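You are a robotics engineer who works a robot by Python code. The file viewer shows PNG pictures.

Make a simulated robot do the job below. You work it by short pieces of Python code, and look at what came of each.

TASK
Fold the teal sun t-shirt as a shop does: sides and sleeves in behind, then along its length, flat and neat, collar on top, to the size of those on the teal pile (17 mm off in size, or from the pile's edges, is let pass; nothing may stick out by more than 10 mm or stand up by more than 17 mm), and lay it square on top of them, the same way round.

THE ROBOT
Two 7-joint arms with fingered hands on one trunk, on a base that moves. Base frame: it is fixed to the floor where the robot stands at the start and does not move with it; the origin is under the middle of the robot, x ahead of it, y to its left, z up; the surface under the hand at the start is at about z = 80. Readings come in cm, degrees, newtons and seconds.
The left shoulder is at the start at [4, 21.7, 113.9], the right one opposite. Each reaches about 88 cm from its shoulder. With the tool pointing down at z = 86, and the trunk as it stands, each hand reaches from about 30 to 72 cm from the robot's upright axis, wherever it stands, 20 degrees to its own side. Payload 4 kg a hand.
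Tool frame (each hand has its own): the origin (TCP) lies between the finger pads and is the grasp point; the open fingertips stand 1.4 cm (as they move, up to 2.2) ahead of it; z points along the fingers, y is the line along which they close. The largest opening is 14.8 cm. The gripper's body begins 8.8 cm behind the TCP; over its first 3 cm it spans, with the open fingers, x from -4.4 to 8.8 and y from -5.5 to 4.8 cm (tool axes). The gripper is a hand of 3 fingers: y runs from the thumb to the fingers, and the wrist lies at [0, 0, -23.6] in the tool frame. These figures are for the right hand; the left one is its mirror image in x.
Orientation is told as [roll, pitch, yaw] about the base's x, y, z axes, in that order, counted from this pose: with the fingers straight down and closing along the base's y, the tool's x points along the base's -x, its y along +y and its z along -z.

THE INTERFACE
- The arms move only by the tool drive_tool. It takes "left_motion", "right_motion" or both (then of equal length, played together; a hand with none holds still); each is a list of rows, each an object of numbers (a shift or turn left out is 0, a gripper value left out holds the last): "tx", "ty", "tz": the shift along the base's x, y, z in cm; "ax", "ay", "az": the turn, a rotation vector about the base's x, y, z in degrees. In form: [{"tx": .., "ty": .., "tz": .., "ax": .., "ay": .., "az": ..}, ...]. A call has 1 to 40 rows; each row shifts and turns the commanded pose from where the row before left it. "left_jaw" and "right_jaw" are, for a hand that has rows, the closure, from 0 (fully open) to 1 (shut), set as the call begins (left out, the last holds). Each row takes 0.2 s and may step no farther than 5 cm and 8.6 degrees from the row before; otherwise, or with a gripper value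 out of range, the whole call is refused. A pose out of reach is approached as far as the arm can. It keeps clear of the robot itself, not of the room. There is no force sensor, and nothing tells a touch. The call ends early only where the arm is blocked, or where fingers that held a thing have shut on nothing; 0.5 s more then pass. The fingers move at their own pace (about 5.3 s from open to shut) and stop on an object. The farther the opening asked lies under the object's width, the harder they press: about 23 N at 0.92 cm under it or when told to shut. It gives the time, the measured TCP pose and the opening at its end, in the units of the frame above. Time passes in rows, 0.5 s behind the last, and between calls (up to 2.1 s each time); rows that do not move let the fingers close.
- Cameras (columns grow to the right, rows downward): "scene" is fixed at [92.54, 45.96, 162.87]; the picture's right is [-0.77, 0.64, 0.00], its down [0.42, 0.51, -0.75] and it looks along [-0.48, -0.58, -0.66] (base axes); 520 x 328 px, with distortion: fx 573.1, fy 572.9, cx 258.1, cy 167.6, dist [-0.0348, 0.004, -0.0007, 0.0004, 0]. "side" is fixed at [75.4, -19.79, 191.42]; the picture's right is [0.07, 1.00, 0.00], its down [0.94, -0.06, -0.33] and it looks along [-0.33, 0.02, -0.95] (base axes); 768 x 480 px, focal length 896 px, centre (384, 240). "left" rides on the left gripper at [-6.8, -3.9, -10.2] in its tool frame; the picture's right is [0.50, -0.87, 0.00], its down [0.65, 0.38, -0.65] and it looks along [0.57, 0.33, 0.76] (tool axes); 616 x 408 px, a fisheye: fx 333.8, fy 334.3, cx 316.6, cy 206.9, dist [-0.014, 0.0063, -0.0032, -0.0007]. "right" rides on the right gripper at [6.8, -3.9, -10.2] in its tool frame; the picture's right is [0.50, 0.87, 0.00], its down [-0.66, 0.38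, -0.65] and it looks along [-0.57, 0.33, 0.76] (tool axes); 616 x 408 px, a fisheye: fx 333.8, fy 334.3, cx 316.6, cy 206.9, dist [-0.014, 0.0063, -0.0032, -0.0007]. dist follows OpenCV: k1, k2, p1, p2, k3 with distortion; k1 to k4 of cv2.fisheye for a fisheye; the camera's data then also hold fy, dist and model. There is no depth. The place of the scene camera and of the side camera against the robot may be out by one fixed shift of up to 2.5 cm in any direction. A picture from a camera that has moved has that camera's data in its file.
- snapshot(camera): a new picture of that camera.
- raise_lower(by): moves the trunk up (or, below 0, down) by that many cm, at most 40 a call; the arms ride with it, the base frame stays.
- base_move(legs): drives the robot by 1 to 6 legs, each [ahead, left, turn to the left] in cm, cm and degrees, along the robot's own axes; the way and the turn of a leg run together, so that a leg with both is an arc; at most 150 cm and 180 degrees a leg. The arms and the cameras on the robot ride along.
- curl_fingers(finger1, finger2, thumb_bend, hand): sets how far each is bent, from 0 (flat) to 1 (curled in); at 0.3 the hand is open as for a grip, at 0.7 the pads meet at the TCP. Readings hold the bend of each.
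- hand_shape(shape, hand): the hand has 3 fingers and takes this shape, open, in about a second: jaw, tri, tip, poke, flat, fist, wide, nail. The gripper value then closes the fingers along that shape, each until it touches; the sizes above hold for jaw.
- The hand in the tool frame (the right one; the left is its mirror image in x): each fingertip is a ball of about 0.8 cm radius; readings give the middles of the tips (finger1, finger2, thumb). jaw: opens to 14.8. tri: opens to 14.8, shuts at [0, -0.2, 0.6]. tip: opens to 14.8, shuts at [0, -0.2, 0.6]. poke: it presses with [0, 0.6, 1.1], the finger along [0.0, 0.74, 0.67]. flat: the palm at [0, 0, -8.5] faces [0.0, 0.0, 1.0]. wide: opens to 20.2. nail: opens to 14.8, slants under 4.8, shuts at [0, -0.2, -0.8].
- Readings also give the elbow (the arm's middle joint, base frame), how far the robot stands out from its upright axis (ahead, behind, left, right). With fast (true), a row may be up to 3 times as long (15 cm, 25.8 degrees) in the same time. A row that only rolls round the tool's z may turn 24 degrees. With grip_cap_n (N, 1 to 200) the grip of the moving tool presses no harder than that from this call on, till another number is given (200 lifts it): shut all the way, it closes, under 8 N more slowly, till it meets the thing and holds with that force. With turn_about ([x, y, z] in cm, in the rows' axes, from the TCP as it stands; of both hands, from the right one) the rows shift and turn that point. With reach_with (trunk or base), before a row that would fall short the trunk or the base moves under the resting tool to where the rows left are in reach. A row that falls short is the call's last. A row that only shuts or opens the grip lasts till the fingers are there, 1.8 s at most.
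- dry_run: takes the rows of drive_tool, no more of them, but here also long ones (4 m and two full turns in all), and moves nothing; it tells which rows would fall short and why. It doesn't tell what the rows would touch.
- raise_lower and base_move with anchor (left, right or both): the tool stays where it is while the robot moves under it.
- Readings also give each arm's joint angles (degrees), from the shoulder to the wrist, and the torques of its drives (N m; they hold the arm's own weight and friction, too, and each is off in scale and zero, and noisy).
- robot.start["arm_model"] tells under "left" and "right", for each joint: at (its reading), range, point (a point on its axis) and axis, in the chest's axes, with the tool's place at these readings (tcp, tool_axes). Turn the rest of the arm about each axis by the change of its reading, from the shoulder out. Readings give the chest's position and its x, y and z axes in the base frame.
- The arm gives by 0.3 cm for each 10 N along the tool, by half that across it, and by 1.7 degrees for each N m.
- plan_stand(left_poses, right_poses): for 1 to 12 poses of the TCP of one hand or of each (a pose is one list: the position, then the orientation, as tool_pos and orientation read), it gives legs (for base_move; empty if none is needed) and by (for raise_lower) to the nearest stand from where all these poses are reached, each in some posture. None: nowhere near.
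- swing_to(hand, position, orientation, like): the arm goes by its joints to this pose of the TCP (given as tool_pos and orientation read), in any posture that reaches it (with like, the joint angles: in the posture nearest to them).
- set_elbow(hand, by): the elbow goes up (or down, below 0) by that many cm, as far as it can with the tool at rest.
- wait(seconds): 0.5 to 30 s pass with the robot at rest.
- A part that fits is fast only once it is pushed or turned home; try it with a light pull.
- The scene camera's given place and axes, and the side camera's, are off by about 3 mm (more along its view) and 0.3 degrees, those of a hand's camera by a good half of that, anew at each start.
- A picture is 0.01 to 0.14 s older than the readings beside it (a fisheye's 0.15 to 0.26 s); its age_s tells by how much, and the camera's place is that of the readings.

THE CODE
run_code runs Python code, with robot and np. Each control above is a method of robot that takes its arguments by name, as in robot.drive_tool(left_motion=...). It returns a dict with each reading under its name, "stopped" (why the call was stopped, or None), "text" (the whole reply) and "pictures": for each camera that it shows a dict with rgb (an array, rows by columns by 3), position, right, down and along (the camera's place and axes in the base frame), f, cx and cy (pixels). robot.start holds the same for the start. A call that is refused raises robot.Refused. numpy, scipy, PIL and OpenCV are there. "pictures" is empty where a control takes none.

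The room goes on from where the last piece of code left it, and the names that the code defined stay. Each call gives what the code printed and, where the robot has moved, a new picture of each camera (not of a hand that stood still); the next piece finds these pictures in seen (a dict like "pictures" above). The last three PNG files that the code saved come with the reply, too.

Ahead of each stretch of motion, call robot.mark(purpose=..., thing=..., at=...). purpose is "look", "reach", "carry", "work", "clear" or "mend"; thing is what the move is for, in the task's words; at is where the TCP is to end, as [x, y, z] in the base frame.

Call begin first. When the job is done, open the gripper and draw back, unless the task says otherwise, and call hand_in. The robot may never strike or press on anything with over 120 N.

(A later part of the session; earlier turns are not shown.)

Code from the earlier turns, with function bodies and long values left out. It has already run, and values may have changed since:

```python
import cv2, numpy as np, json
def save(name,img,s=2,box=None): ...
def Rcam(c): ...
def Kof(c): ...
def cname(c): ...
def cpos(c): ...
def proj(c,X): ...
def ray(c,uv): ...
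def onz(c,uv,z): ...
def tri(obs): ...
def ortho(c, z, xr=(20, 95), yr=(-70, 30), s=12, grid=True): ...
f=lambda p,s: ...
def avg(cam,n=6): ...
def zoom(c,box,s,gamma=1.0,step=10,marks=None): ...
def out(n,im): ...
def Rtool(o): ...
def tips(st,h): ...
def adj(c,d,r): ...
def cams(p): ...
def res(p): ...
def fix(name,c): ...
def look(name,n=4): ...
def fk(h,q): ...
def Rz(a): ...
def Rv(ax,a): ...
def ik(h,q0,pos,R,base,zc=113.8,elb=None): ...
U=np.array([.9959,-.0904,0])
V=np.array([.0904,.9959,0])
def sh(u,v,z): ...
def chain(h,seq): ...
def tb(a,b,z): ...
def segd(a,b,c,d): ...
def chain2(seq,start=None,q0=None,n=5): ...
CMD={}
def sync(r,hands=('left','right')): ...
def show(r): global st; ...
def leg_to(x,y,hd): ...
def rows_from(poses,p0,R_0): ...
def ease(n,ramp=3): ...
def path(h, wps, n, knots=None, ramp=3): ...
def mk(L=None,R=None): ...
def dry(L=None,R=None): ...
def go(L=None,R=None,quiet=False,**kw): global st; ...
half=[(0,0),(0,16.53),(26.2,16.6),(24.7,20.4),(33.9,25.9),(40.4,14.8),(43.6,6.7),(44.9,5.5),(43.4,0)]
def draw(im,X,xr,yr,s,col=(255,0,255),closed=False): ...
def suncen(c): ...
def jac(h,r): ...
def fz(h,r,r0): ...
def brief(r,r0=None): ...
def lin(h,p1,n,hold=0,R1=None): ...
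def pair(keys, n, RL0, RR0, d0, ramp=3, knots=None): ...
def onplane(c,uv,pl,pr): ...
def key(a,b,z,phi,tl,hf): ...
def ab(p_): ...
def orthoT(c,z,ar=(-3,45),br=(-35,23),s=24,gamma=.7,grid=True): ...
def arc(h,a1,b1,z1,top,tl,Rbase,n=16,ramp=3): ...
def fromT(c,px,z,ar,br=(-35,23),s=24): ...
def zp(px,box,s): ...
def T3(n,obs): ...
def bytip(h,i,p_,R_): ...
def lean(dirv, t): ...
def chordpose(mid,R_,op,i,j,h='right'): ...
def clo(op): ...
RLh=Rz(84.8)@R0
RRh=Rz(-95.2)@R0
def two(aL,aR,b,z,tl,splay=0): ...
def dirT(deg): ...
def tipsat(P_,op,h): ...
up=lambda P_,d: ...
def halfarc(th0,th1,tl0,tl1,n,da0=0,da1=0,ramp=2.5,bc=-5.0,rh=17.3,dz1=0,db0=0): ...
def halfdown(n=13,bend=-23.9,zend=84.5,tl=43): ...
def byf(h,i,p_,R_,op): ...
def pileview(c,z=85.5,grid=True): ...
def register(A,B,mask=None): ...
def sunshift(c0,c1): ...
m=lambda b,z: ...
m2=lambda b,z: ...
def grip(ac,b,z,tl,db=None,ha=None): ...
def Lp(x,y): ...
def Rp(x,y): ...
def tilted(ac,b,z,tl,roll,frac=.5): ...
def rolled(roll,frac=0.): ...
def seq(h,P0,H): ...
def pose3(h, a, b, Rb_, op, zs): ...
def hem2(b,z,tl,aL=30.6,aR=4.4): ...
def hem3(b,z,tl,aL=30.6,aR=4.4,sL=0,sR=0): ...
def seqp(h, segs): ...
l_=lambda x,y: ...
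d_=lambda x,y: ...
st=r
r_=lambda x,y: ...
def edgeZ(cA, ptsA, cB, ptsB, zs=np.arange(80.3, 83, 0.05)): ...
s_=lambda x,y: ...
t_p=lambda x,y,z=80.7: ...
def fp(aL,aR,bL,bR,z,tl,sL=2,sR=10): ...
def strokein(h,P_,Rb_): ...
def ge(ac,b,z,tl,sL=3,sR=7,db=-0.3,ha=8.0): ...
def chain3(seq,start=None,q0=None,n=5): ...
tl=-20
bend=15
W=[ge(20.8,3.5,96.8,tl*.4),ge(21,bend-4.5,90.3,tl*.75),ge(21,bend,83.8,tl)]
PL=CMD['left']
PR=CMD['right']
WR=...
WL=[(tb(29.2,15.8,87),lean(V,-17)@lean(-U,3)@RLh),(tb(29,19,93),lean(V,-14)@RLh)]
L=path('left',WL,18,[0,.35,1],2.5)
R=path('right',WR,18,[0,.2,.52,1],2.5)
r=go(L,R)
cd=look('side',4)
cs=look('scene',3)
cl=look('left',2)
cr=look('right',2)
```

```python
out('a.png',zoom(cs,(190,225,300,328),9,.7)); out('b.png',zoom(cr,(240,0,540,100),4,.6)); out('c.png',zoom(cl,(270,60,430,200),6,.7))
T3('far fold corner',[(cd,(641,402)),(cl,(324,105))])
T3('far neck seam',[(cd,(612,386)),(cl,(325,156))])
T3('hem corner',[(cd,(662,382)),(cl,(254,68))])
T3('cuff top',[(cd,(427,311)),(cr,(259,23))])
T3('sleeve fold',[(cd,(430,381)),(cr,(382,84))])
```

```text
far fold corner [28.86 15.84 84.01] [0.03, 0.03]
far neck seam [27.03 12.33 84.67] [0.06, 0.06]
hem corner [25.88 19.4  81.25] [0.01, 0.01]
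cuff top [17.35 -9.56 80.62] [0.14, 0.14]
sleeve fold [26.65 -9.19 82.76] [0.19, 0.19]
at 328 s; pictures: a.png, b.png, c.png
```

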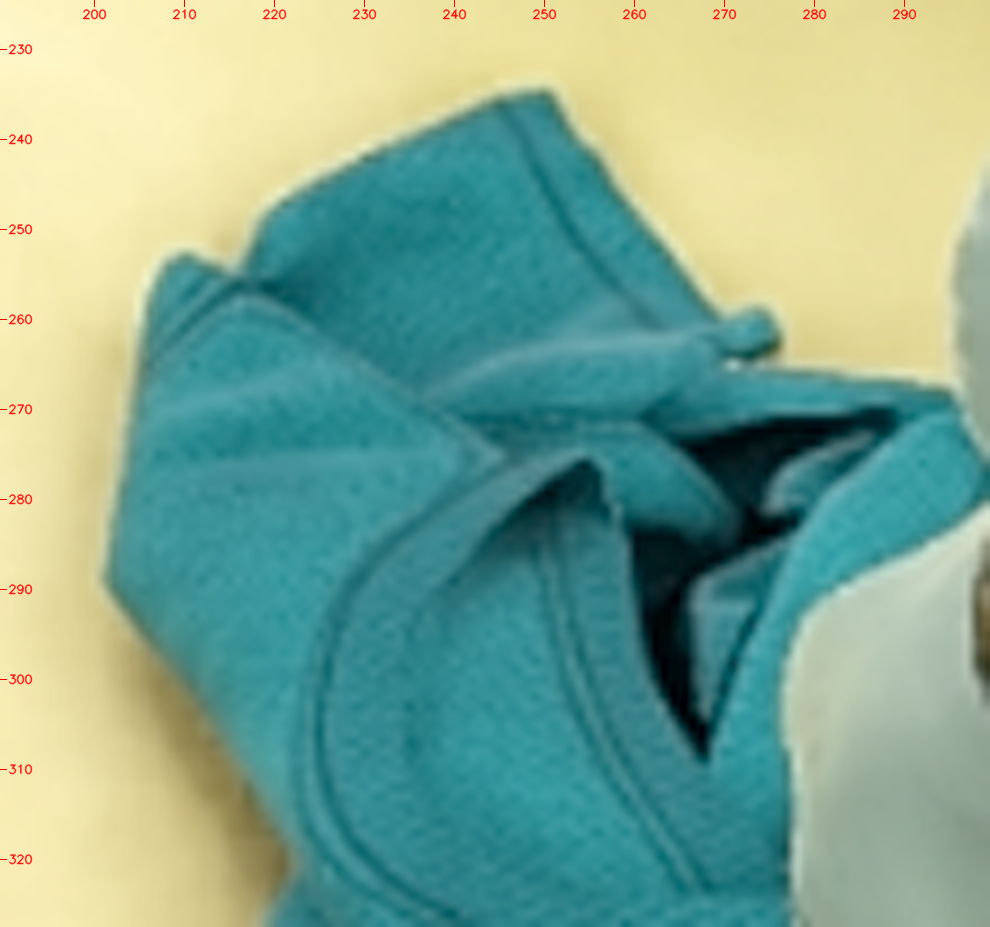

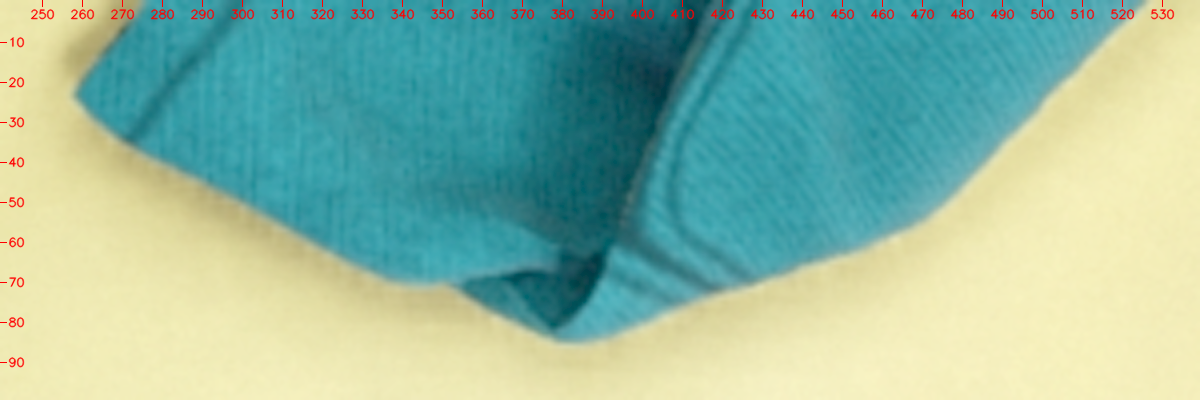

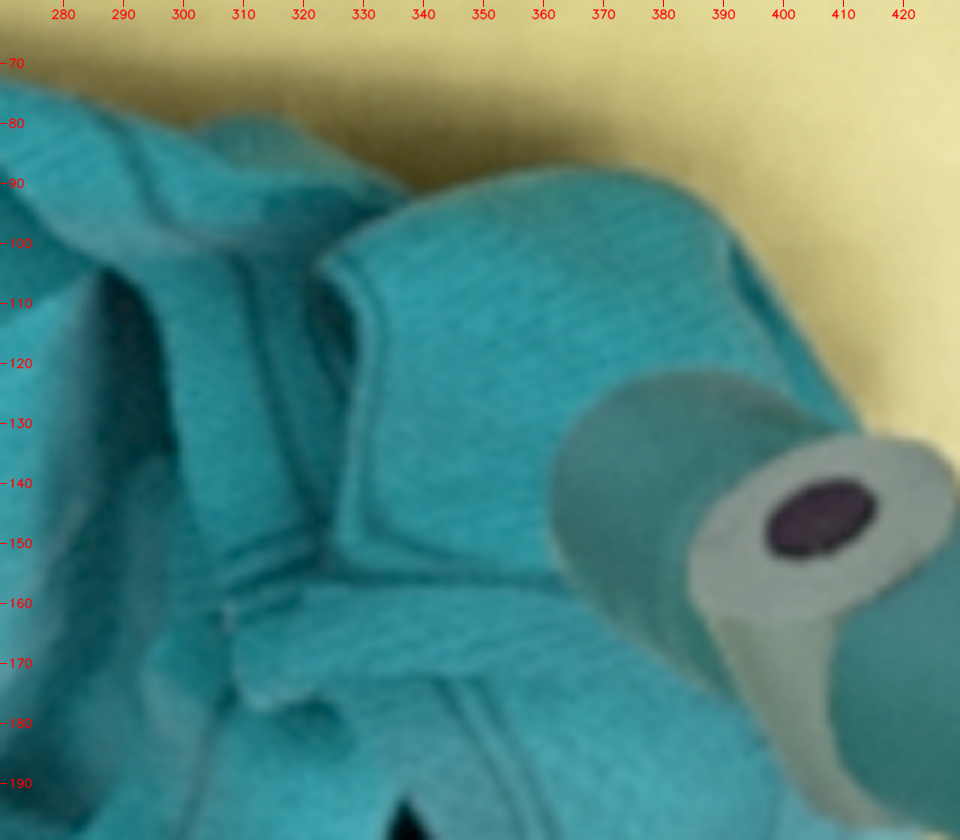

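```python
c0=fix('side',dict(robot.start['pictures']['side']))
out('a.png',orthoT(c0,80.3,(-8,50),(-60,30),13))
print([ab(onz(cs,uv,80)).round(1) for uv in [(0,243),(28,305),(3,252),(30,325)]])
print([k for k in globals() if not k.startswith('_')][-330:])
```

```text
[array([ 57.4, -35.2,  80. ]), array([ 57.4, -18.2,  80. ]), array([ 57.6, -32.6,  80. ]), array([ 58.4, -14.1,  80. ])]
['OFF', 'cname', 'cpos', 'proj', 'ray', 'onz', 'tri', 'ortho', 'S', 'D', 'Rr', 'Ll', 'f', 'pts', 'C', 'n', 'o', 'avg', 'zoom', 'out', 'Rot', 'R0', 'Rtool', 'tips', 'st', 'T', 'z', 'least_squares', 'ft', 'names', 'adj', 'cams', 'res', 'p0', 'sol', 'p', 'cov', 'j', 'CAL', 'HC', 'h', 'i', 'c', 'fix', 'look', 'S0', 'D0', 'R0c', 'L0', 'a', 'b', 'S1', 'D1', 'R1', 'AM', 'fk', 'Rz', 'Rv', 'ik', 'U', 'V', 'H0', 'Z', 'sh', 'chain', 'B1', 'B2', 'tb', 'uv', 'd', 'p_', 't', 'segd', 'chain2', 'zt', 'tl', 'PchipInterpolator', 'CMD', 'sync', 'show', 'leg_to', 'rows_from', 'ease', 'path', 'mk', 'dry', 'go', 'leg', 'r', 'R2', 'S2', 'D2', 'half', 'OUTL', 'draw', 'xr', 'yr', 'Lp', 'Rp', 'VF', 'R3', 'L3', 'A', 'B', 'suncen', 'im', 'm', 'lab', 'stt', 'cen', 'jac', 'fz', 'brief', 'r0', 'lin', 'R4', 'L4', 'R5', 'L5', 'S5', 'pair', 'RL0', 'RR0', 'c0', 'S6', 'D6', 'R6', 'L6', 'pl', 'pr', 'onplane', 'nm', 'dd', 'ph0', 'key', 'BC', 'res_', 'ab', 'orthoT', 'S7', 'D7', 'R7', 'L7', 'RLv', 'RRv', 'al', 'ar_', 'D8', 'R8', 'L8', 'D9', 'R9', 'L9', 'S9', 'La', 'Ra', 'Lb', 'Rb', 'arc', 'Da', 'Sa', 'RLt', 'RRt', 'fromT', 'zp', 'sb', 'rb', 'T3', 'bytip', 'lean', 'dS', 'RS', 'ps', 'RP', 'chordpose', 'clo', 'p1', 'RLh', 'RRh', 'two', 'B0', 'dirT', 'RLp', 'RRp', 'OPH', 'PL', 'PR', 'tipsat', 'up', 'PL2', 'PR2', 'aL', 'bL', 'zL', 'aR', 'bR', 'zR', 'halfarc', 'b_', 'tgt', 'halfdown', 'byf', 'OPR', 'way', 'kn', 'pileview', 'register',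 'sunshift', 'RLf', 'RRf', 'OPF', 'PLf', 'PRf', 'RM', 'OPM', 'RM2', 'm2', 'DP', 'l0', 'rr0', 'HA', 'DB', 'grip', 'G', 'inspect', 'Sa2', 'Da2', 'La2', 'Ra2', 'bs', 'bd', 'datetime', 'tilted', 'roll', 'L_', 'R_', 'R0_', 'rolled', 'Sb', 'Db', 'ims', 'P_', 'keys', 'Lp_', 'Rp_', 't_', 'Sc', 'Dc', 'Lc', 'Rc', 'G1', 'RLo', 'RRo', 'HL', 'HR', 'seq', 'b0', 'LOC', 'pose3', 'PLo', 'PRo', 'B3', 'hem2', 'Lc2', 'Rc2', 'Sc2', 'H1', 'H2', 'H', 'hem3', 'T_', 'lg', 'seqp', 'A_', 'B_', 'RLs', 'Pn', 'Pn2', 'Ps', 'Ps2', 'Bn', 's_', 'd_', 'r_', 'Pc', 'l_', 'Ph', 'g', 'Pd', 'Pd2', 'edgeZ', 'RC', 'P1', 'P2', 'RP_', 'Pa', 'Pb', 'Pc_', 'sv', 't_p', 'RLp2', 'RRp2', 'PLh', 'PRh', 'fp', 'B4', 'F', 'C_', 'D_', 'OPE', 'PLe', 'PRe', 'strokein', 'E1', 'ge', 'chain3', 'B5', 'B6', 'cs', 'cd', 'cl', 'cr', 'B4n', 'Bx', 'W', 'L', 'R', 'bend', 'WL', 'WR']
at 328 s; pictures: a.png
```

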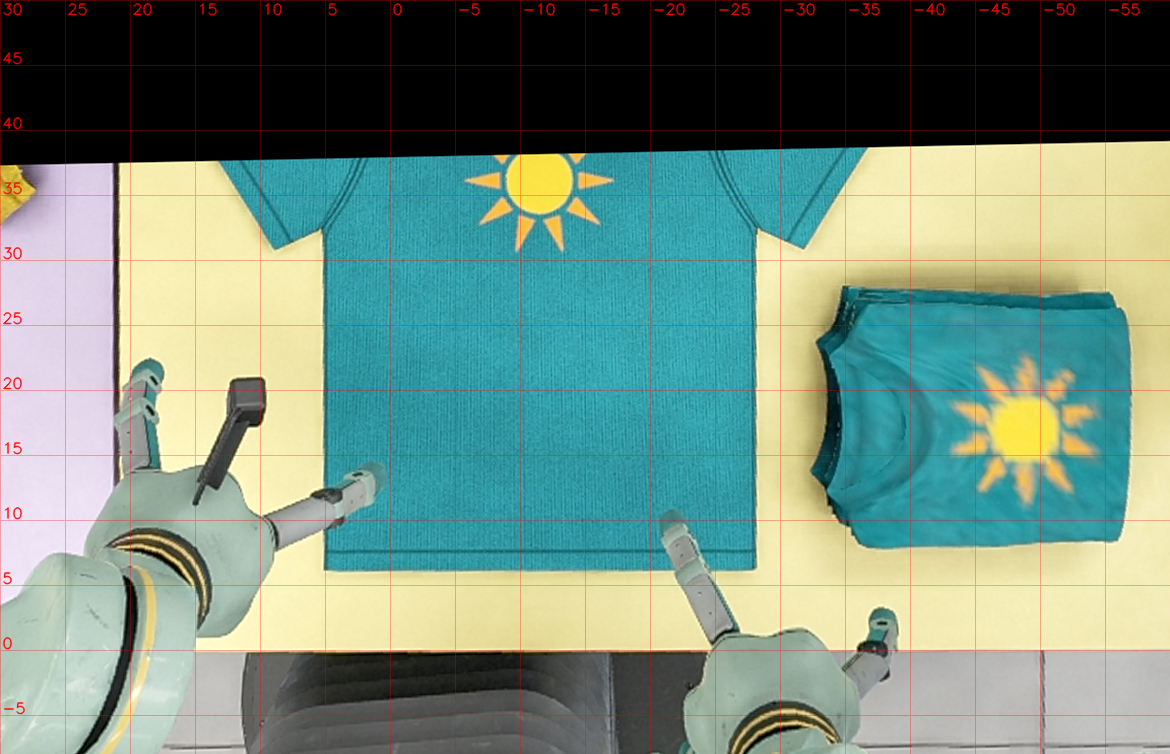

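```python
def mont(names,w=3,sz=(512,320)):
    ims=[]
    for n_ in names:
        im=cv2.resize(globals()[n_]['rgb'],sz,interpolation=cv2.INTER_AREA).copy(); cv2.putText(im,n_,(5,25),0,.9,(255,0,0),2); ims.append(im)
    while len(ims)%w: ims.append(np.zeros_like(ims[0]))
    return np.vstack([np.hstack(ims[i:i+w]) for i in range(0,len(ims),w)])
out('a.png',mont(['D2','D6','D7','D8','D9','Da','Da2','Db','Dc']))
out('b.png',mont(['S2','S5','S6','S7','S9','Sa','Sa2','Sb','Sc']))
print(np.array(half))
```

```text
[[ 0.    0.  ]
 [ 0.   16.53]
 [26.2  16.6 ]
 [24.7  20.4 ]
 [33.9  25.9 ]
 [40.4  14.8 ]
 [43.6   6.7 ]
 [44.9   5.5 ]
 [43.4   0.  ]]
at 328 s; pictures: a.png, b.png
```

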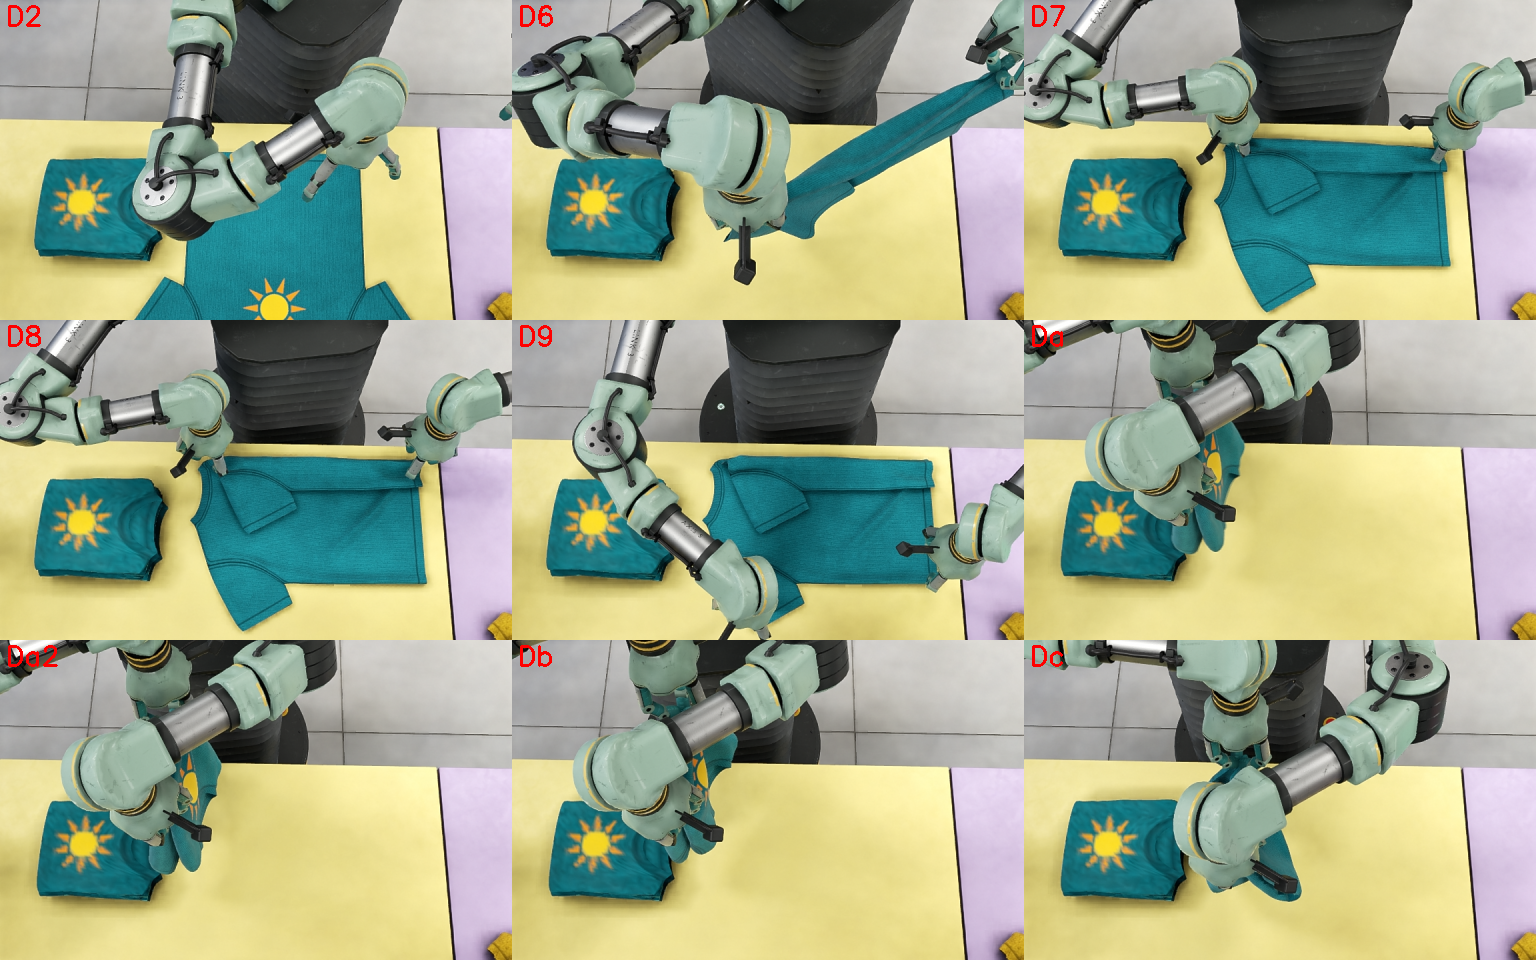

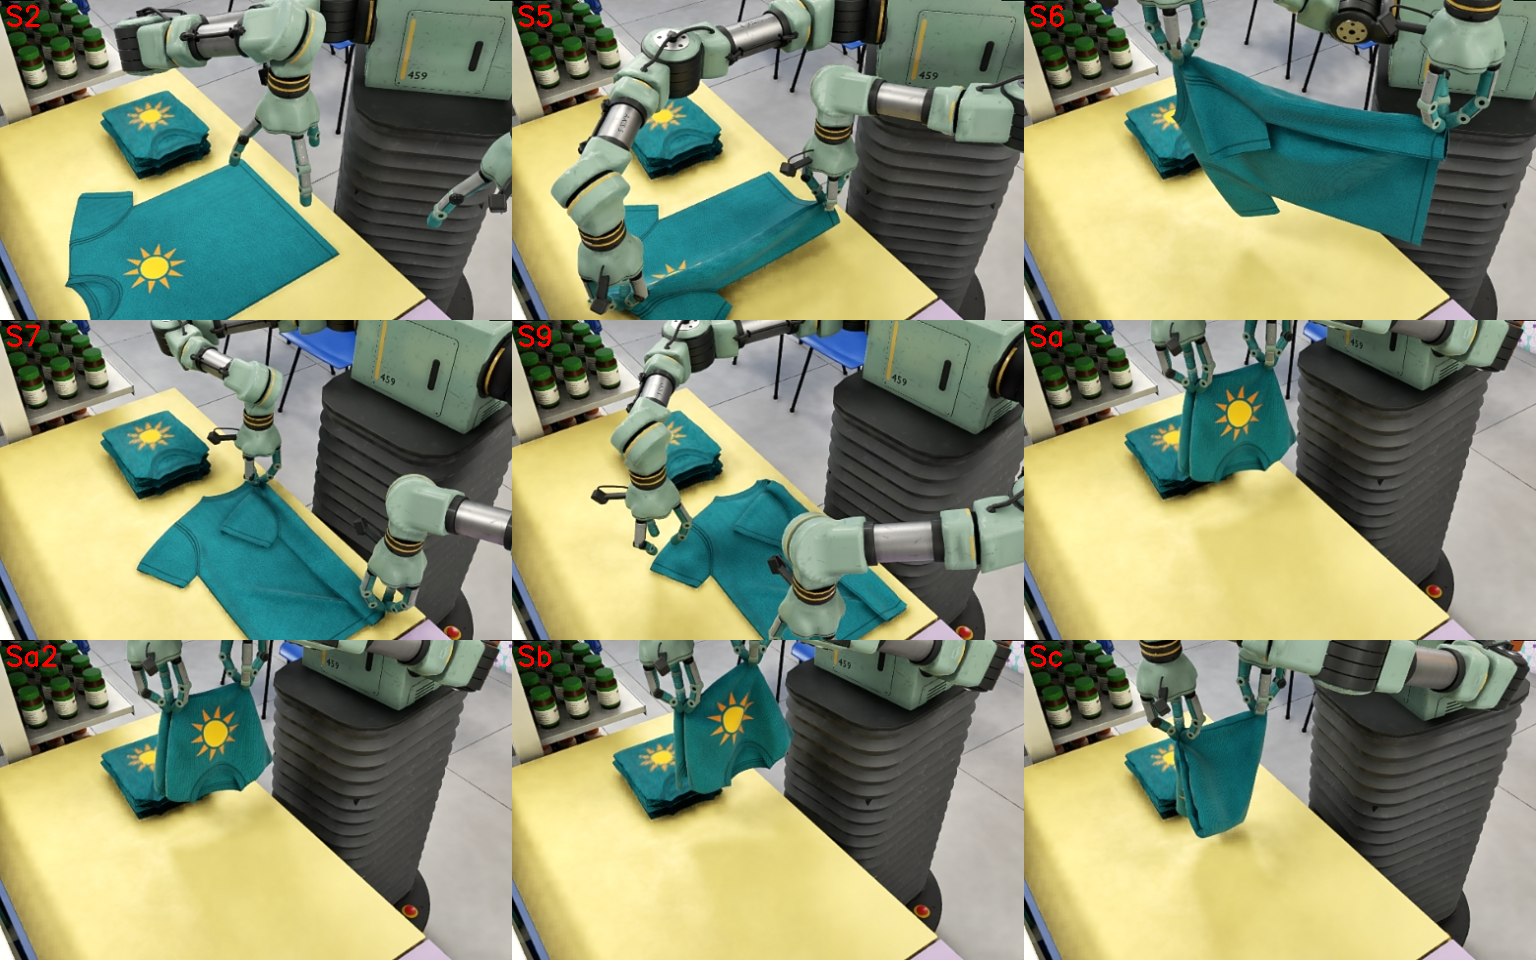

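```python
print(ab(onz(cd,(589,277),83)),ab(onz(cd,(590,286),83)),ab(onz(cd,(588,268),82)))
T3('seam@hem edge',[(cd,(590,285.5)),(cl,(217,212))])
T3('sh tip',[(cd,(451,375)),(cr,(394,58))])
WL=[(tb(22,15,94),lean(V,-6)@RLh),(tb(12.6,10.8,90.5),RLh)]
WR=[(tb(24.5,-9.5,92.5),lean(V,4)@RRh),(tb(26.8,-6,89.5),RRh)]
L=path('left',WL,14,None,2.5); R=path('right',WR,14,None,2.5)
print(robot.dry_run(**mk(L,R))['text'][:400])
chain3([('hov',WL[-1],WR[-1],(-0.19,1.08,-2.6,114.5)),('low',up(WL[-1],-8),up(WR[-1],-7),(-0.19,1.08,-2.6,114.5))])
```

```text
[13.03 10.69 83.  ] [14.21 10.75 83.  ] [11.52 10.86 82.  ]
seam@hem edge [14.47 10.56 83.01] [0.35, 0.35]
sh tip [26.   -6.94 83.74] [0.06, 0.06]
every row is in reach
left fingertips at the last pose, as now bent (base frame): [[41.5, 12.6, 89.8], [41.1, 7.5, 89.9], [45.8, 9.6, 89.9]]
right fingertips at the last pose, as now bent (base frame): [[57.3, -5.7, 88.9], [56.9, -11.1, 88.9], [52.5, -7.9, 88.9]]
hov    | l q[ 101.   29. -105.  115. -113.   92.   54.] e0.0 elb[  6.  37. 120.] r40 | r q[  97.   16. -106.   78. -108.   93. -146.] e0.0 elb[ 11. -29. 118.] r54 gap 22
low    | l q[  95.   27. -114.  113. -117.   81.   60.] e0.0 elb[  7.  36. 116.] r41 | r q[  94.   14. -114.   76. -103.   81. -142.] e0.0 elb[ 12. -27. 116.] r55 gap 22
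at 328 s; pictures: scene, side
```

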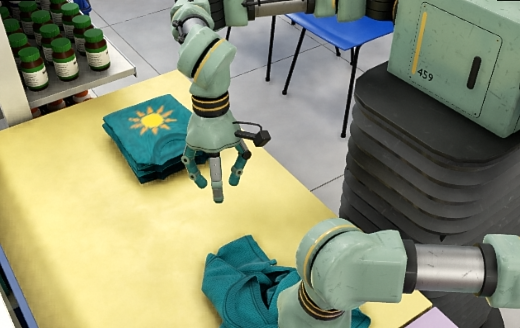

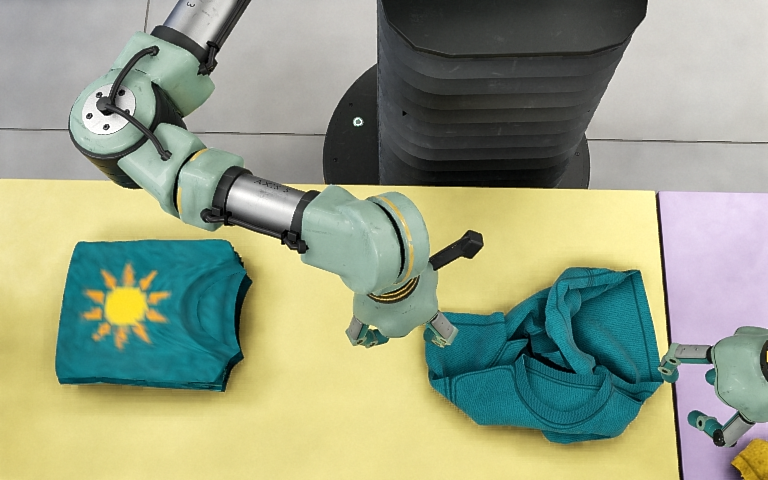

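```python
Bc=(-0.19,1.08,-2.6,114.5)
def se(aL,bL,aR,bR,z,tl,yL=0,yR=0,zR=None): return (tb(aL,bL,z),lean(U,tl)@Rz(yL)@RLh),(tb(aR,bR,z if zR is None else zR),lean(U,tl)@Rz(yR)@RRh)
for yL,yR in [(0,0),(-60,-60),(-90,-90)]:
    print(yL,yR)
    chain3([('pin',*se(13,10.8,27,-6,82.5,0,yL,yR),Bc),('l1',*se(18,14,26,-13,100,10,yL,yR),Bc),('hang',*se(30,16.5,30,-22.5,127,30,yL,yR),Bc),('hang2',*se(38,16.5,38,-22.5,122,35,yL,yR),Bc),('m',*se(20,16.5,20,-22.5,108,28,yL,yR),Bc),('m',*se(8,16.5,8,-22.5,95,20,yL,yR),Bc),('end',*se(1,16.5,1,-22.5,83,15,yL,yR),Bc)])
print(st['stands out'])
```

```text
0 0
pin    | l q[  93.   28. -111.  112. -119.   84.   58.] e0.0 elb[  6.  36. 116.] r41 | r q[  91.   15. -109.   75. -109.   86. -143.] e0.0 elb[ 12. -28. 114.] r55 gap 22
l1     | l q[ 112.   33. -104.  111. -112.   95.   45.] e0.0 elb[  3.  39. 126.] r42 | r q[ 111.   29. -107.   95. -109.   93. -142.] e0.0 elb[  7. -37. 126.] r48 gap 28
hang   | l q[ 133.   24. -103.   72. -108.  104.   12.] e0.0 elb[ -1.  34. 138.] r56 | r q[ 138.   33. -111.   78. -105.  102. -168.] e0.0 elb[ -2. -40. 138.] r54 gap 39
hang2  | l q[ 124.   21. -105.   65. -109.   90.   14.] e0.0 elb[  2.  32. 134.] r58 | r q[ 130.   31. -113.   72. -106.   87. -164.] e0.0 elb[  2. -38. 135.] r56 gap 39
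m      | l q[ 120.   40. -101.  119. -122.   96.   49.] e0.0 elb[ -1.  43. 129.] r38 | r q[ 126.   50. -108.  124. -120.   94. -133.] e0.0 elb[ -2. -48. 129.] r36 gap 39
m      | l q[ 108.   42. -105.  144. -134.   97.   72.] e0.0 elb[  0.  44. 123.] r27 | r q[ 109.   54. -107.  144. -131.   97. -117.] e1.4 elb[ -1. -50. 122.] r27 gap 39
end    | l q[  91.   38. -117.  144. -151.   93.   81.] e2.4 elb[  3.  42. 114.] r27 | r q[  88.   53. -115.  144. -150.   92. -108.] e3.8 elb[  1. -49. 113.] r27 gap 38
-60 -60
pin    | l q[  94.   27. -113.  112. -118.   82.   -1.] e0.0 elb[  7.  36. 116.] r41 | r q[  90.   15. -107.   75. -111.   88.  -84.] e0.0 elb[ 12. -28. 114.] r55 gap 22
l1     | l q[ 112.   33. -104.  111. -112.   95.  -15.] e0.0 elb[  3.  39. 126.] r42 | r q[ 110.   29. -106.   95. -110.   95.  -82.] e0.0 elb[  8. -37. 126.] r48 gap 28
hang   | l q[ 133.   24. -103.   72. -108.  104.  -48.] e0.0 elb[ -1.  34. 138.] r56 | r q[ 136.   34. -106.   78. -109.  105. -109.] e0.0 elb[ -1. -40. 137.] r54 gap 39
hang2  | l q[ 125.   21. -105.   65. -109.   90.  -46.] e0.0 elb[  2.  32. 134.] r58 | r q[ 127.   31. -108.   72. -110.   90. -105.] e0.0 elb[  3. -38. 134.] r56 gap 39
m      | l q[ 120.   40. -101.  119. -122.   96.  -11.] e0.0 elb[ -1.  43. 129.] r38 | r q[ 125.   50. -106.  124. -121.   96.  -74.] e0.0 elb[ -2. -48. 129.] r36 gap 39
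m      | l q[ 108.   42. -105.  144. -134.   97.   12.] e0.0 elb[  0.  44. 123.] r27 | r q[ 109.   55. -106.  144. -132.   98.  -57.] e1.4 elb[ -1. -50. 122.] r27 gap 39
end    | l q[  91.   38. -117.  144. -151.   93.   21.] e2.4 elb[  3.  42. 114.] r27 | r q[  88.   53. -115.  144. -150.   92.  -48.] e3.8 elb[  1. -49. 113.] r27 gap 38
-90 -90
pin    | l q[  95.   27. -113.  112. -117.   81.  -31.] e0.0 elb[  7.  36. 116.] r41 | r q[  89.   15. -106.   75. -112.   88.  -54.] e0.0 elb[ 12. -28. 113.] r55 gap 22
l1     | l q[ 112.   33. -104.  111. -111.   95.  -45.] e0.0 elb[  3.  39. 126.] r42 | r q[ 110.   29. -106.   95. -110.   95.  -52.] e0.0 elb[  8. -37. 125.] r48 gap 28
hang   | l q[ 133.   24. -103.   72. -108.  104.  -78.] e0.0 elb[ -1.  34. 138.] r56 | r q[ 136.   34. -106.   78. -109.  105.  -79.] e0.0 elb[ -1. -40. 137.] r54 gap 39
hang2  | l q[ 125.   21. -105.   65. -109.   90.  -76.] e0.0 elb[  2.  32. 134.] r58 | r q[ 127.   31. -108.   72. -110.   91.  -75.] e0.0 elb[  3. -38. 134.] r56 gap 39
m      | l q[ 120.   40. -101.  119. -122.   96.  -41.] e0.0 elb[ -1.  43. 129.] r38 | r q[ 125.   50. -106.  124. -121.   96.  -44.] e0.0 elb[ -2. -48. 129.] r36 gap 39
m      | l q[ 108.   42. -105.  144. -134.   97.  -18.] e0.0 elb[  0.  44. 123.] r27 | r q[ 109.   55. -106.  144. -132.   98.  -27.] e1.4 elb[ -1. -50. 122.] r27 gap 39
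end    | l q[  91.   38. -117.  144. -151.   93.   -9.] e2.4 elb[  3.  42. 114.] r27 | r q[  88.   53. -115.  144. -150.   92.  -18.] e3.8 elb[  1. -49. 113.] r27 gap 38
[66.0, 28.0, 46.0, 48.0]
at 328 s; pictures: none, as the robot has not moved
```

```python
RL6=Rz(-60)@RLh; RR6=Rz(-60)@RRh
WL=[(tb(22,15,94),lean(V,-6)@Rz(-28)@RLh),(tb(13.2,10.8,89.5),RL6)]
WR=[(tb(24.5,-9.5,92.5),lean(V,4)@Rz(-30)@RRh),(tb(26.9,-6.3,89.5),RR6)]
L=path('left',WL,14,None,2.5); R=path('right',WR,14,None,2.5)
print(robot.dry_run(**mk(L,R))['text'][:100])
robot.mark(purpose='mend',thing='teal sun t-shirt: reach for the near shoulder tip and hem seam',at=[round(float(x),1) for x in R[-1][0]])
r=go(L,R)
cd=look('side',3); cs=look('scene',3); cl=look('left',2); cr=look('right',2)
out('b.png',zoom(cl,(160,20,480,290),3.6,.7,20)); out('c.png',zoom(cr,(160,20,480,290),3.6,.7,20))
```

```text
every row is in reach
left fingertips at the last pose, as now bent (base frame): [[45.1, 12.3, 88.8
t 331.5 stopped None base [-0.19, 1.08, -2.6] chest z 114.41
  left [43.34, 9.85, 89.44] [0.1, 0.1, 25.0] cmd [43.47  9.56 89.5 ] open 4.28 bend [0.58, 0.58, 0.59]
    q [96.5, 30.4, -100.9, 115.4, -117.7, 96.9, -7.5] tq [10.07, -1.12, 10.71, -0.83, 0.34, 0.08, -0.22] elb [38.3, 37.1, 117.7]
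    tips [[-2.55, 1.51, 0.56], [2.57, 1.42, 0.59], [0.11, -3.08, 0.58]] z [88.88 88.86 88.85]
  right [55.54, -8.45, 89.47] [0.0, -0.2, -155.1] cmd [55.57 -8.71 89.5 ] open 4.62 bend [0.58, 0.58, 0.58]
    q [81.9, 17.4, -77.9, 79.5, -141.1, 121.1, -98.3] tq [18.19, 0.71, 6.34, 1.75, 0.05, -0.12, -0.26] elb [38.0, -30.3, 110.1]
    tips [[2.6, 1.5, 0.54], [-2.71, 1.6, 0.61], [-0.1, -3.08, 0.58]] z [88.92 88.87 88.89]
at 331 s; pictures: scene, right, left, side, b.png, c.png
```

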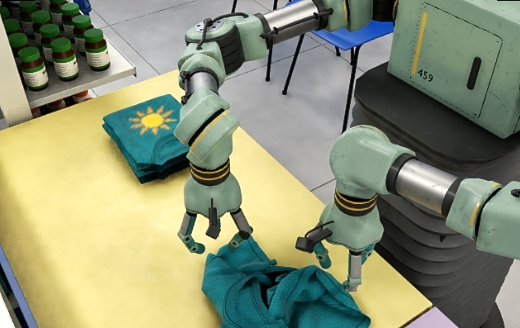

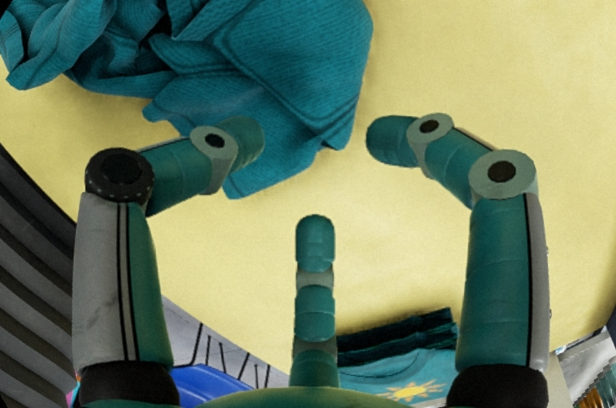

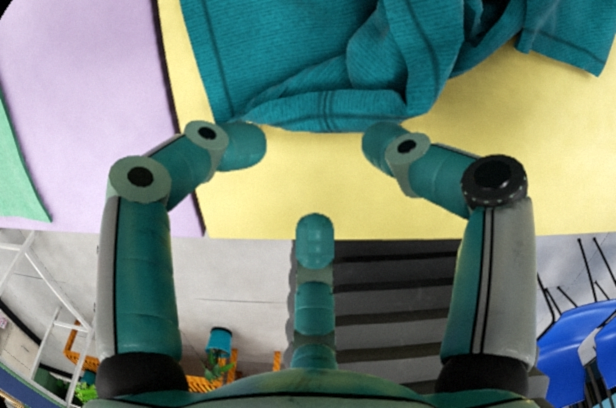

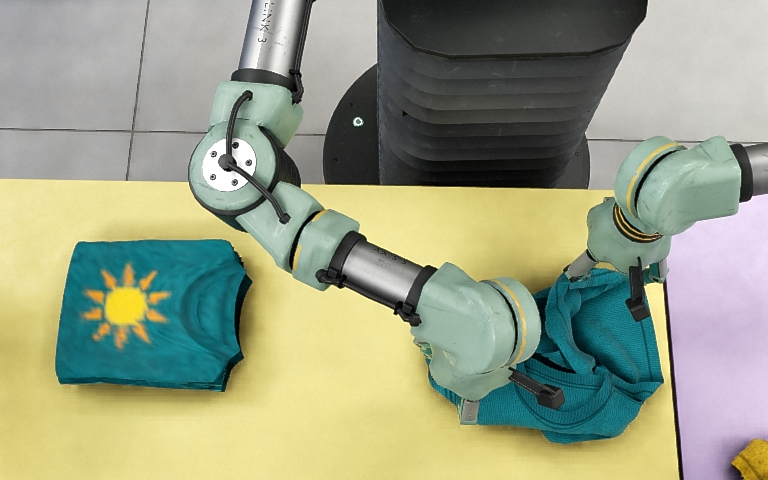

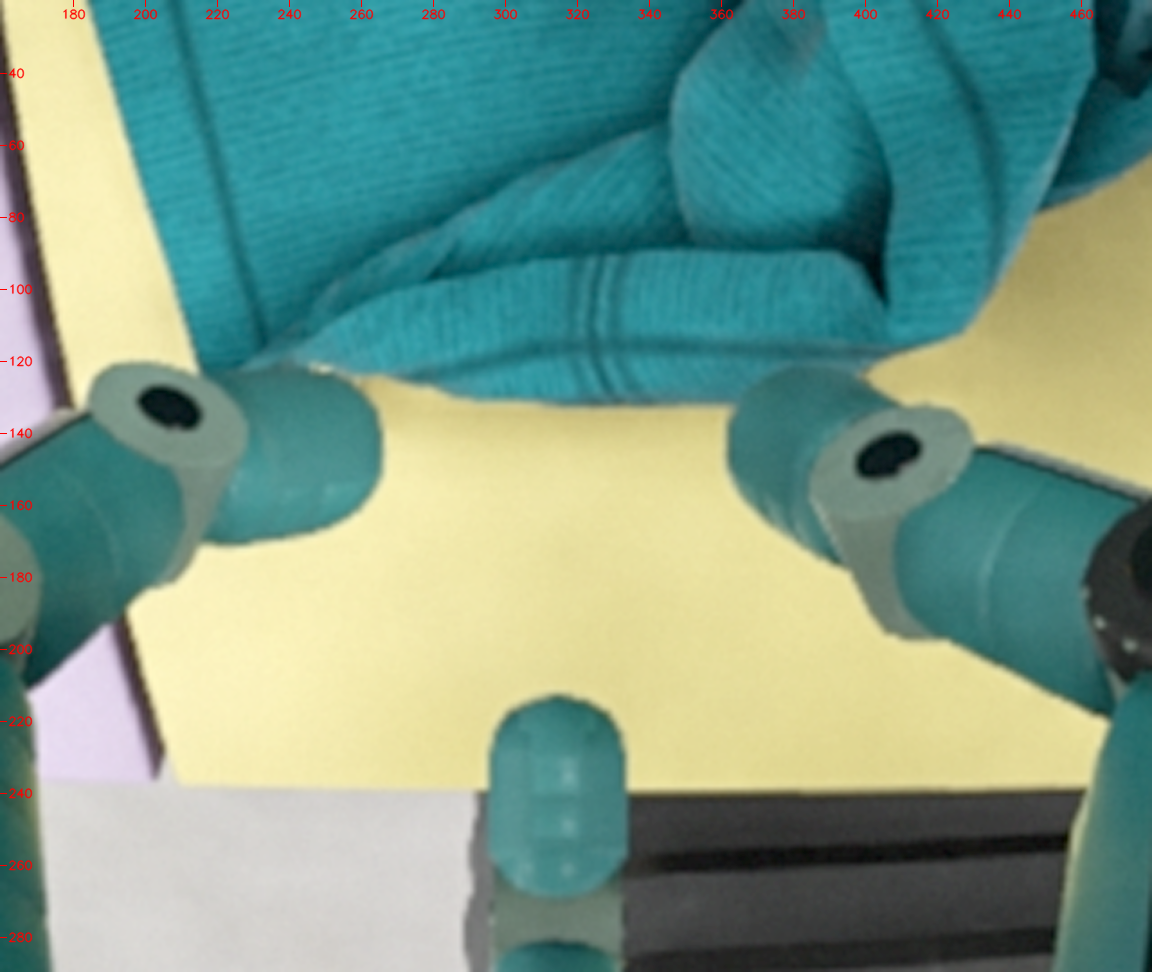

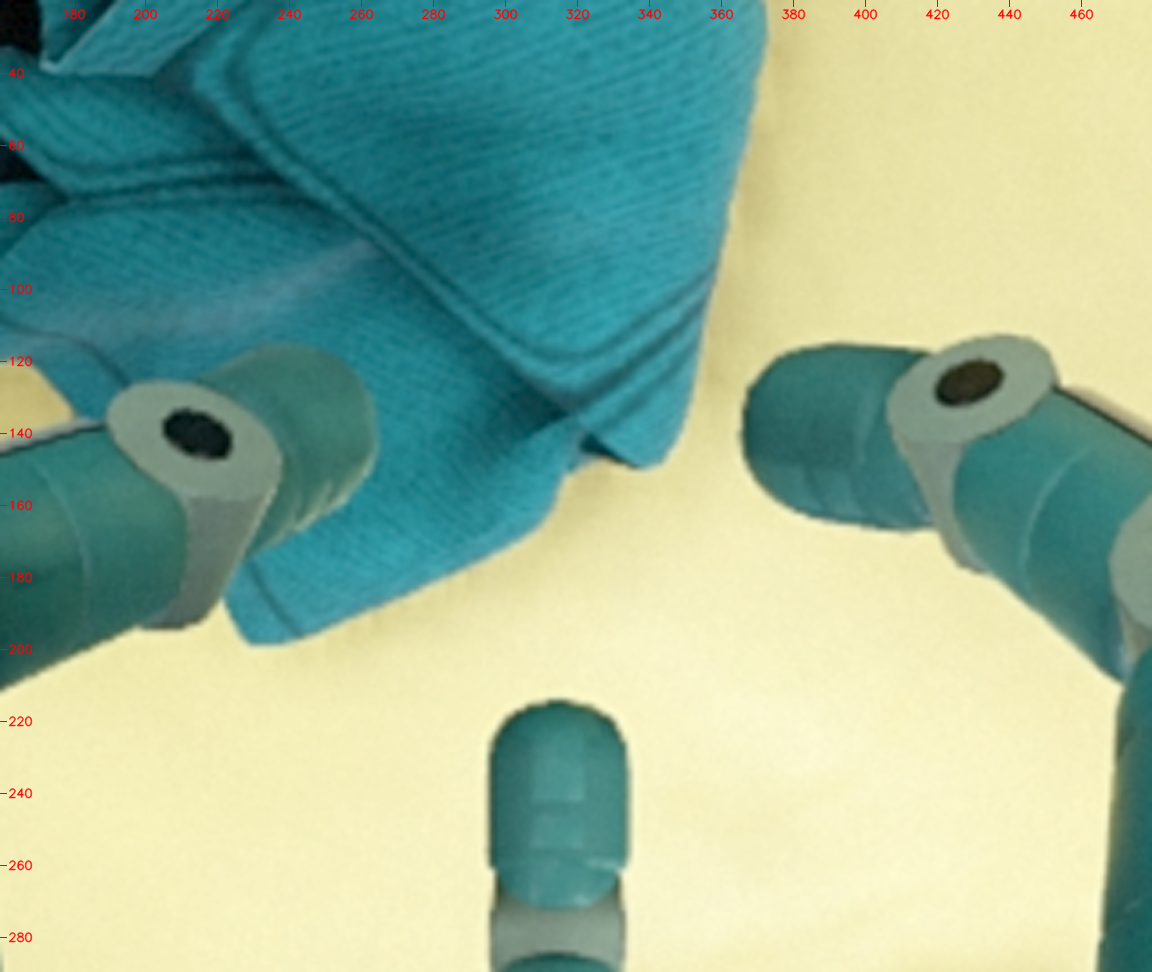

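```python
T3('seam hem edge',[(cd,(590,285.5)),(cl,(327,90))])
T3('seam stitch',[(cd,(589.5,275.7)),(cl,(325,115))])
T3('sh tip',[(cd,(451,375)),(cr,(319,133))])
T3('sh corner stitch',[(cd,(456,381)),(cr,(317,118))])
T3('fold corner',[(cd,(430,381)),(cr,(338,149))])
T3('neck',[(cd,(510,366)),(cr,(218,40))])
T3('cuff top',[(cd,(427,311)),(cr,(229,198))])
print(tipsat(CMD['left'],4.3,'left'),tipsat(CMD['right'],4.6,'right'))
print([ab(p).round(1) for p in tips(st,'left')],[ab(p).round(1) for p in tips(st,'right')])
```

```text
seam hem edge [14.56 10.5  83.82] [0.17, 0.17]
seam stitch [13.12 10.57 83.6 ] [0.09, 0.09]
sh tip [26.29 -6.92 83.66] [0.3, 0.3]
sh corner stitch [26.75 -6.25 83.27] [0.11, 0.11]
fold corner [26.52 -9.33 81.86] [0.06, 0.06]
neck [24.81  0.23 83.36] [0.17, 0.17]
cuff top [17.26 -9.67 80.58] [0.01, 0.01]
[[14.68 13.35 88.9 ]
 [10.25 10.8  88.9 ]
 [14.67  8.24 88.9 ]] [[30.   -6.3  88.9 ]
 [25.35 -8.98 88.9 ]
 [25.35 -3.61 88.9 ]]
[array([14.5, 13.7, 88.9]), array([10.1, 11. , 88.9]), array([14.5,  8.4, 88.9])] [array([29.8, -6. , 88.9]), array([25.3, -8.8, 88.9]), array([25.2, -3.4, 88.9])]
at 331 s; pictures: none, as the robot has not moved
```

```python
RL12=Rz(-120)@RLh
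PL=(tb(13.5,10.4,83.55),RL12); PR=(tb(26.5,-6.0,82.9),RR6)
L=path('left',[(tb(13.5,10.4,86.5),Rz(-115)@RLh),PL],13,[0,.62,1],2); R=path('right',[(tb(26.3,-6.1,86),RR6),PR],13,[0,.55,1],2)
print(robot.dry_run(**mk(L,R))['text'][:100])
robot.mark(purpose='mend',thing='teal sun t-shirt: pinch the near shoulder tip and hem seam',at=[round(float(x),1) for x in R[-1][0]])
r=go(L,R,quiet=True); brief(r)
cl=look('left',2); cr=look('right',2)
out('b.png',zoom(cl,(160,20,480,290),3.2,.7,20)); out('c.png',zoom(cr,(160,20,480,290),3.2,.7,20))
```

```text
every row is in reach
left fingertips at the last pose, as now bent (base frame): [[46.6, 9.1, 82.9]
  left [43.66, 9.42, 83.49] cmd z 83.55 [-0.1, 0.4, -35.3] open 4.28 tipz [0.56 0.59 0.58] F 
  right [55.19, -8.16, 82.92] cmd z 82.90 [-0.1, -0.1, -155.1] open 4.62 tipz [0.62 0.61 0.58] F
at 335 s; pictures: scene, right, left, side, b.png, c.png
```

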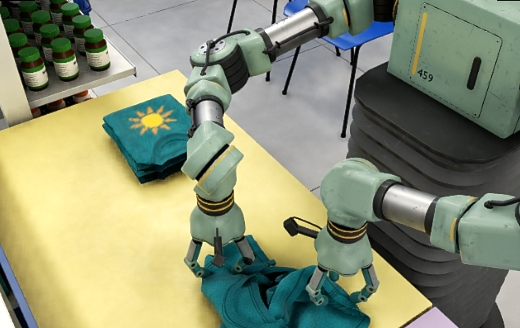

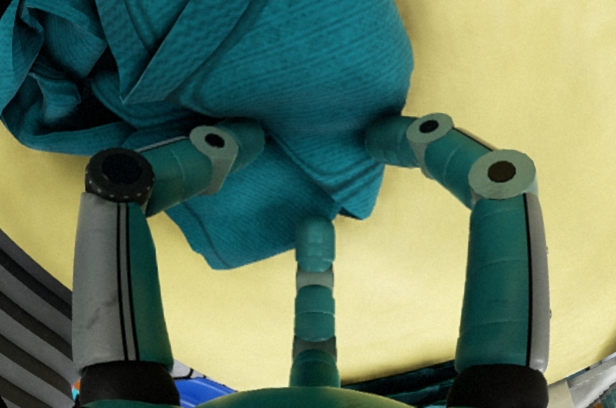

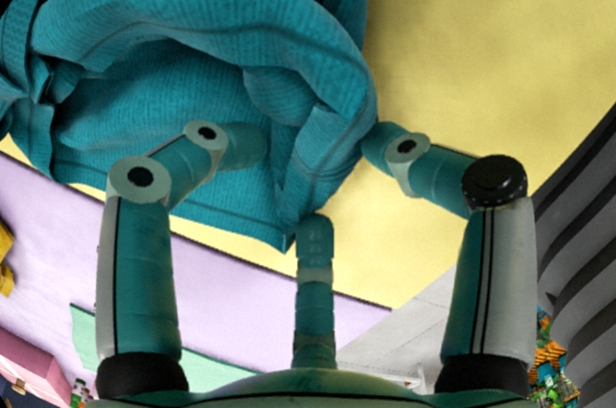

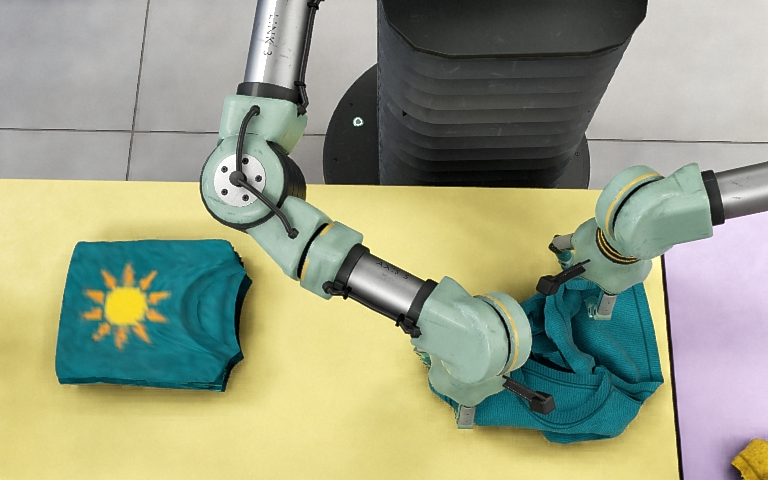

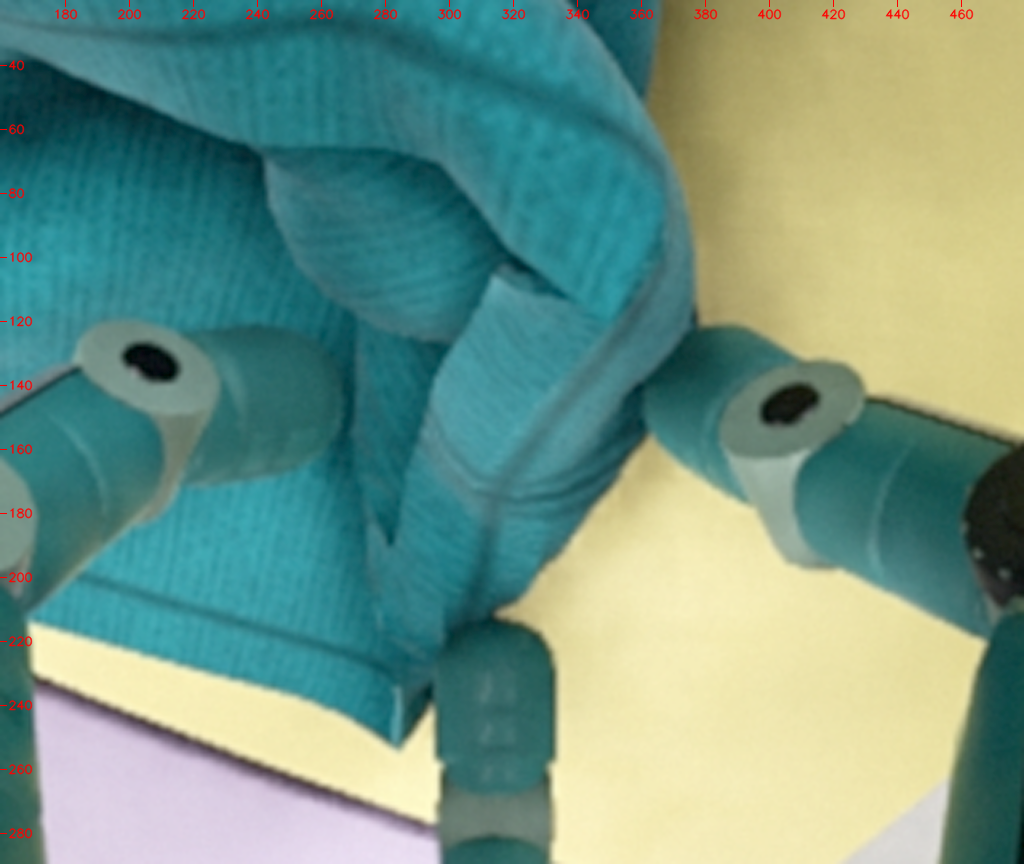

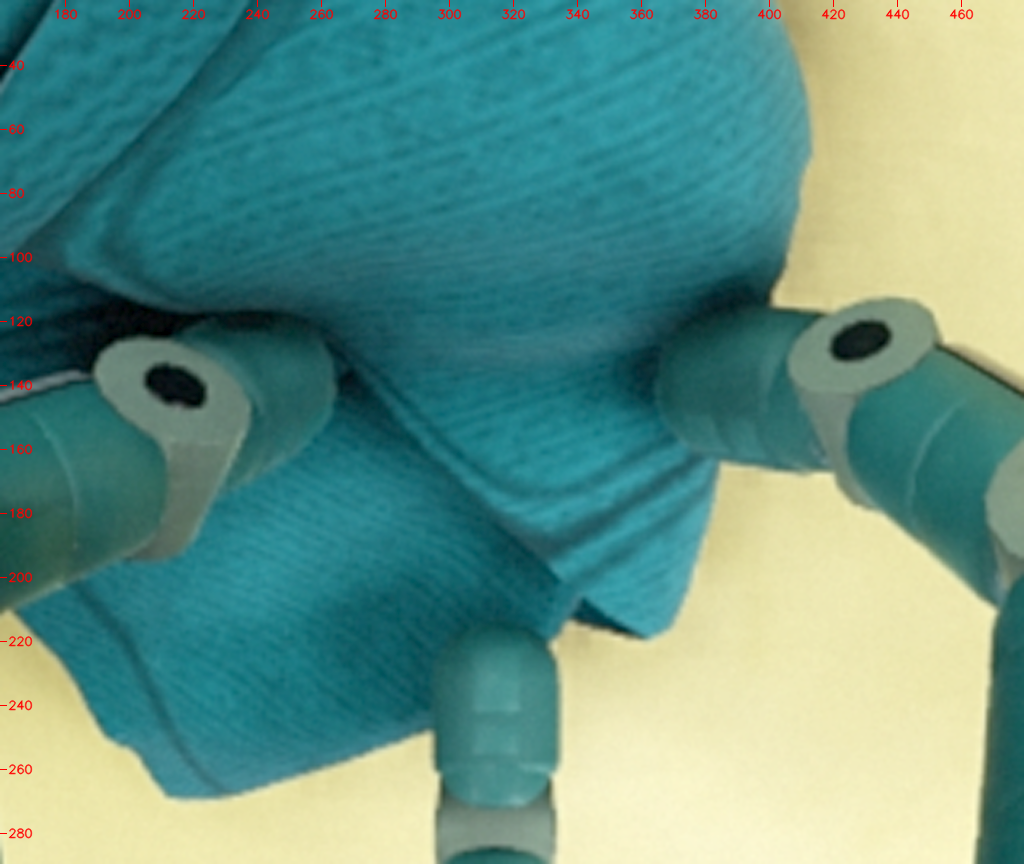

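```python
L=lin('left',PL[0]+[0,0,-.1],2,7); R=lin('right',tb(26.8,-6.0,82.35),2,7)
r=go(L,R,quiet=True,left_jaw=1,right_jaw=1); brief(r); print(r['left_fingertips'],r['right_fingertips'])
WL=[(tb(14,11,88),Rz(5)@RL12),(tb(16,13,94),lean(U,4)@Rz(20)@RL12)]
WR=[(tb(26.8,-7,87),Rz(3)@RR6),(tb(27,-11,94),lean(U,4)@Rz(10)@RR6)]
cl=look('left',2); cr=look('right',2)
out('b.png',zoom(cl,(160,20,480,290),3.2,.7,20)); out('c.png',zoom(cr,(160,20,480,290),3.2,.7,20))
```

```text
left [43.6, 9.42, 83.44] cmd z 83.45 [-0.1, 0.4, -35.3] open 0.0 tipz [0.8  0.68 0.71] F 
  right [55.48, -8.19, 82.34] cmd z 82.35 [-0.1, -0.1, -155.1] open 0.0 tipz [0.79 0.81 0.75] F 
[[-0.95, 0.71, 0.8], [0.48, 0.39, 0.68], [-0.02, -0.45, 0.71]] [[1.02, 0.74, 0.79], [-0.5, 0.21, 0.81], [-0.02, -0.8, 0.75]]
at 337 s; pictures: scene, right, left, side, b.png, c.png
```

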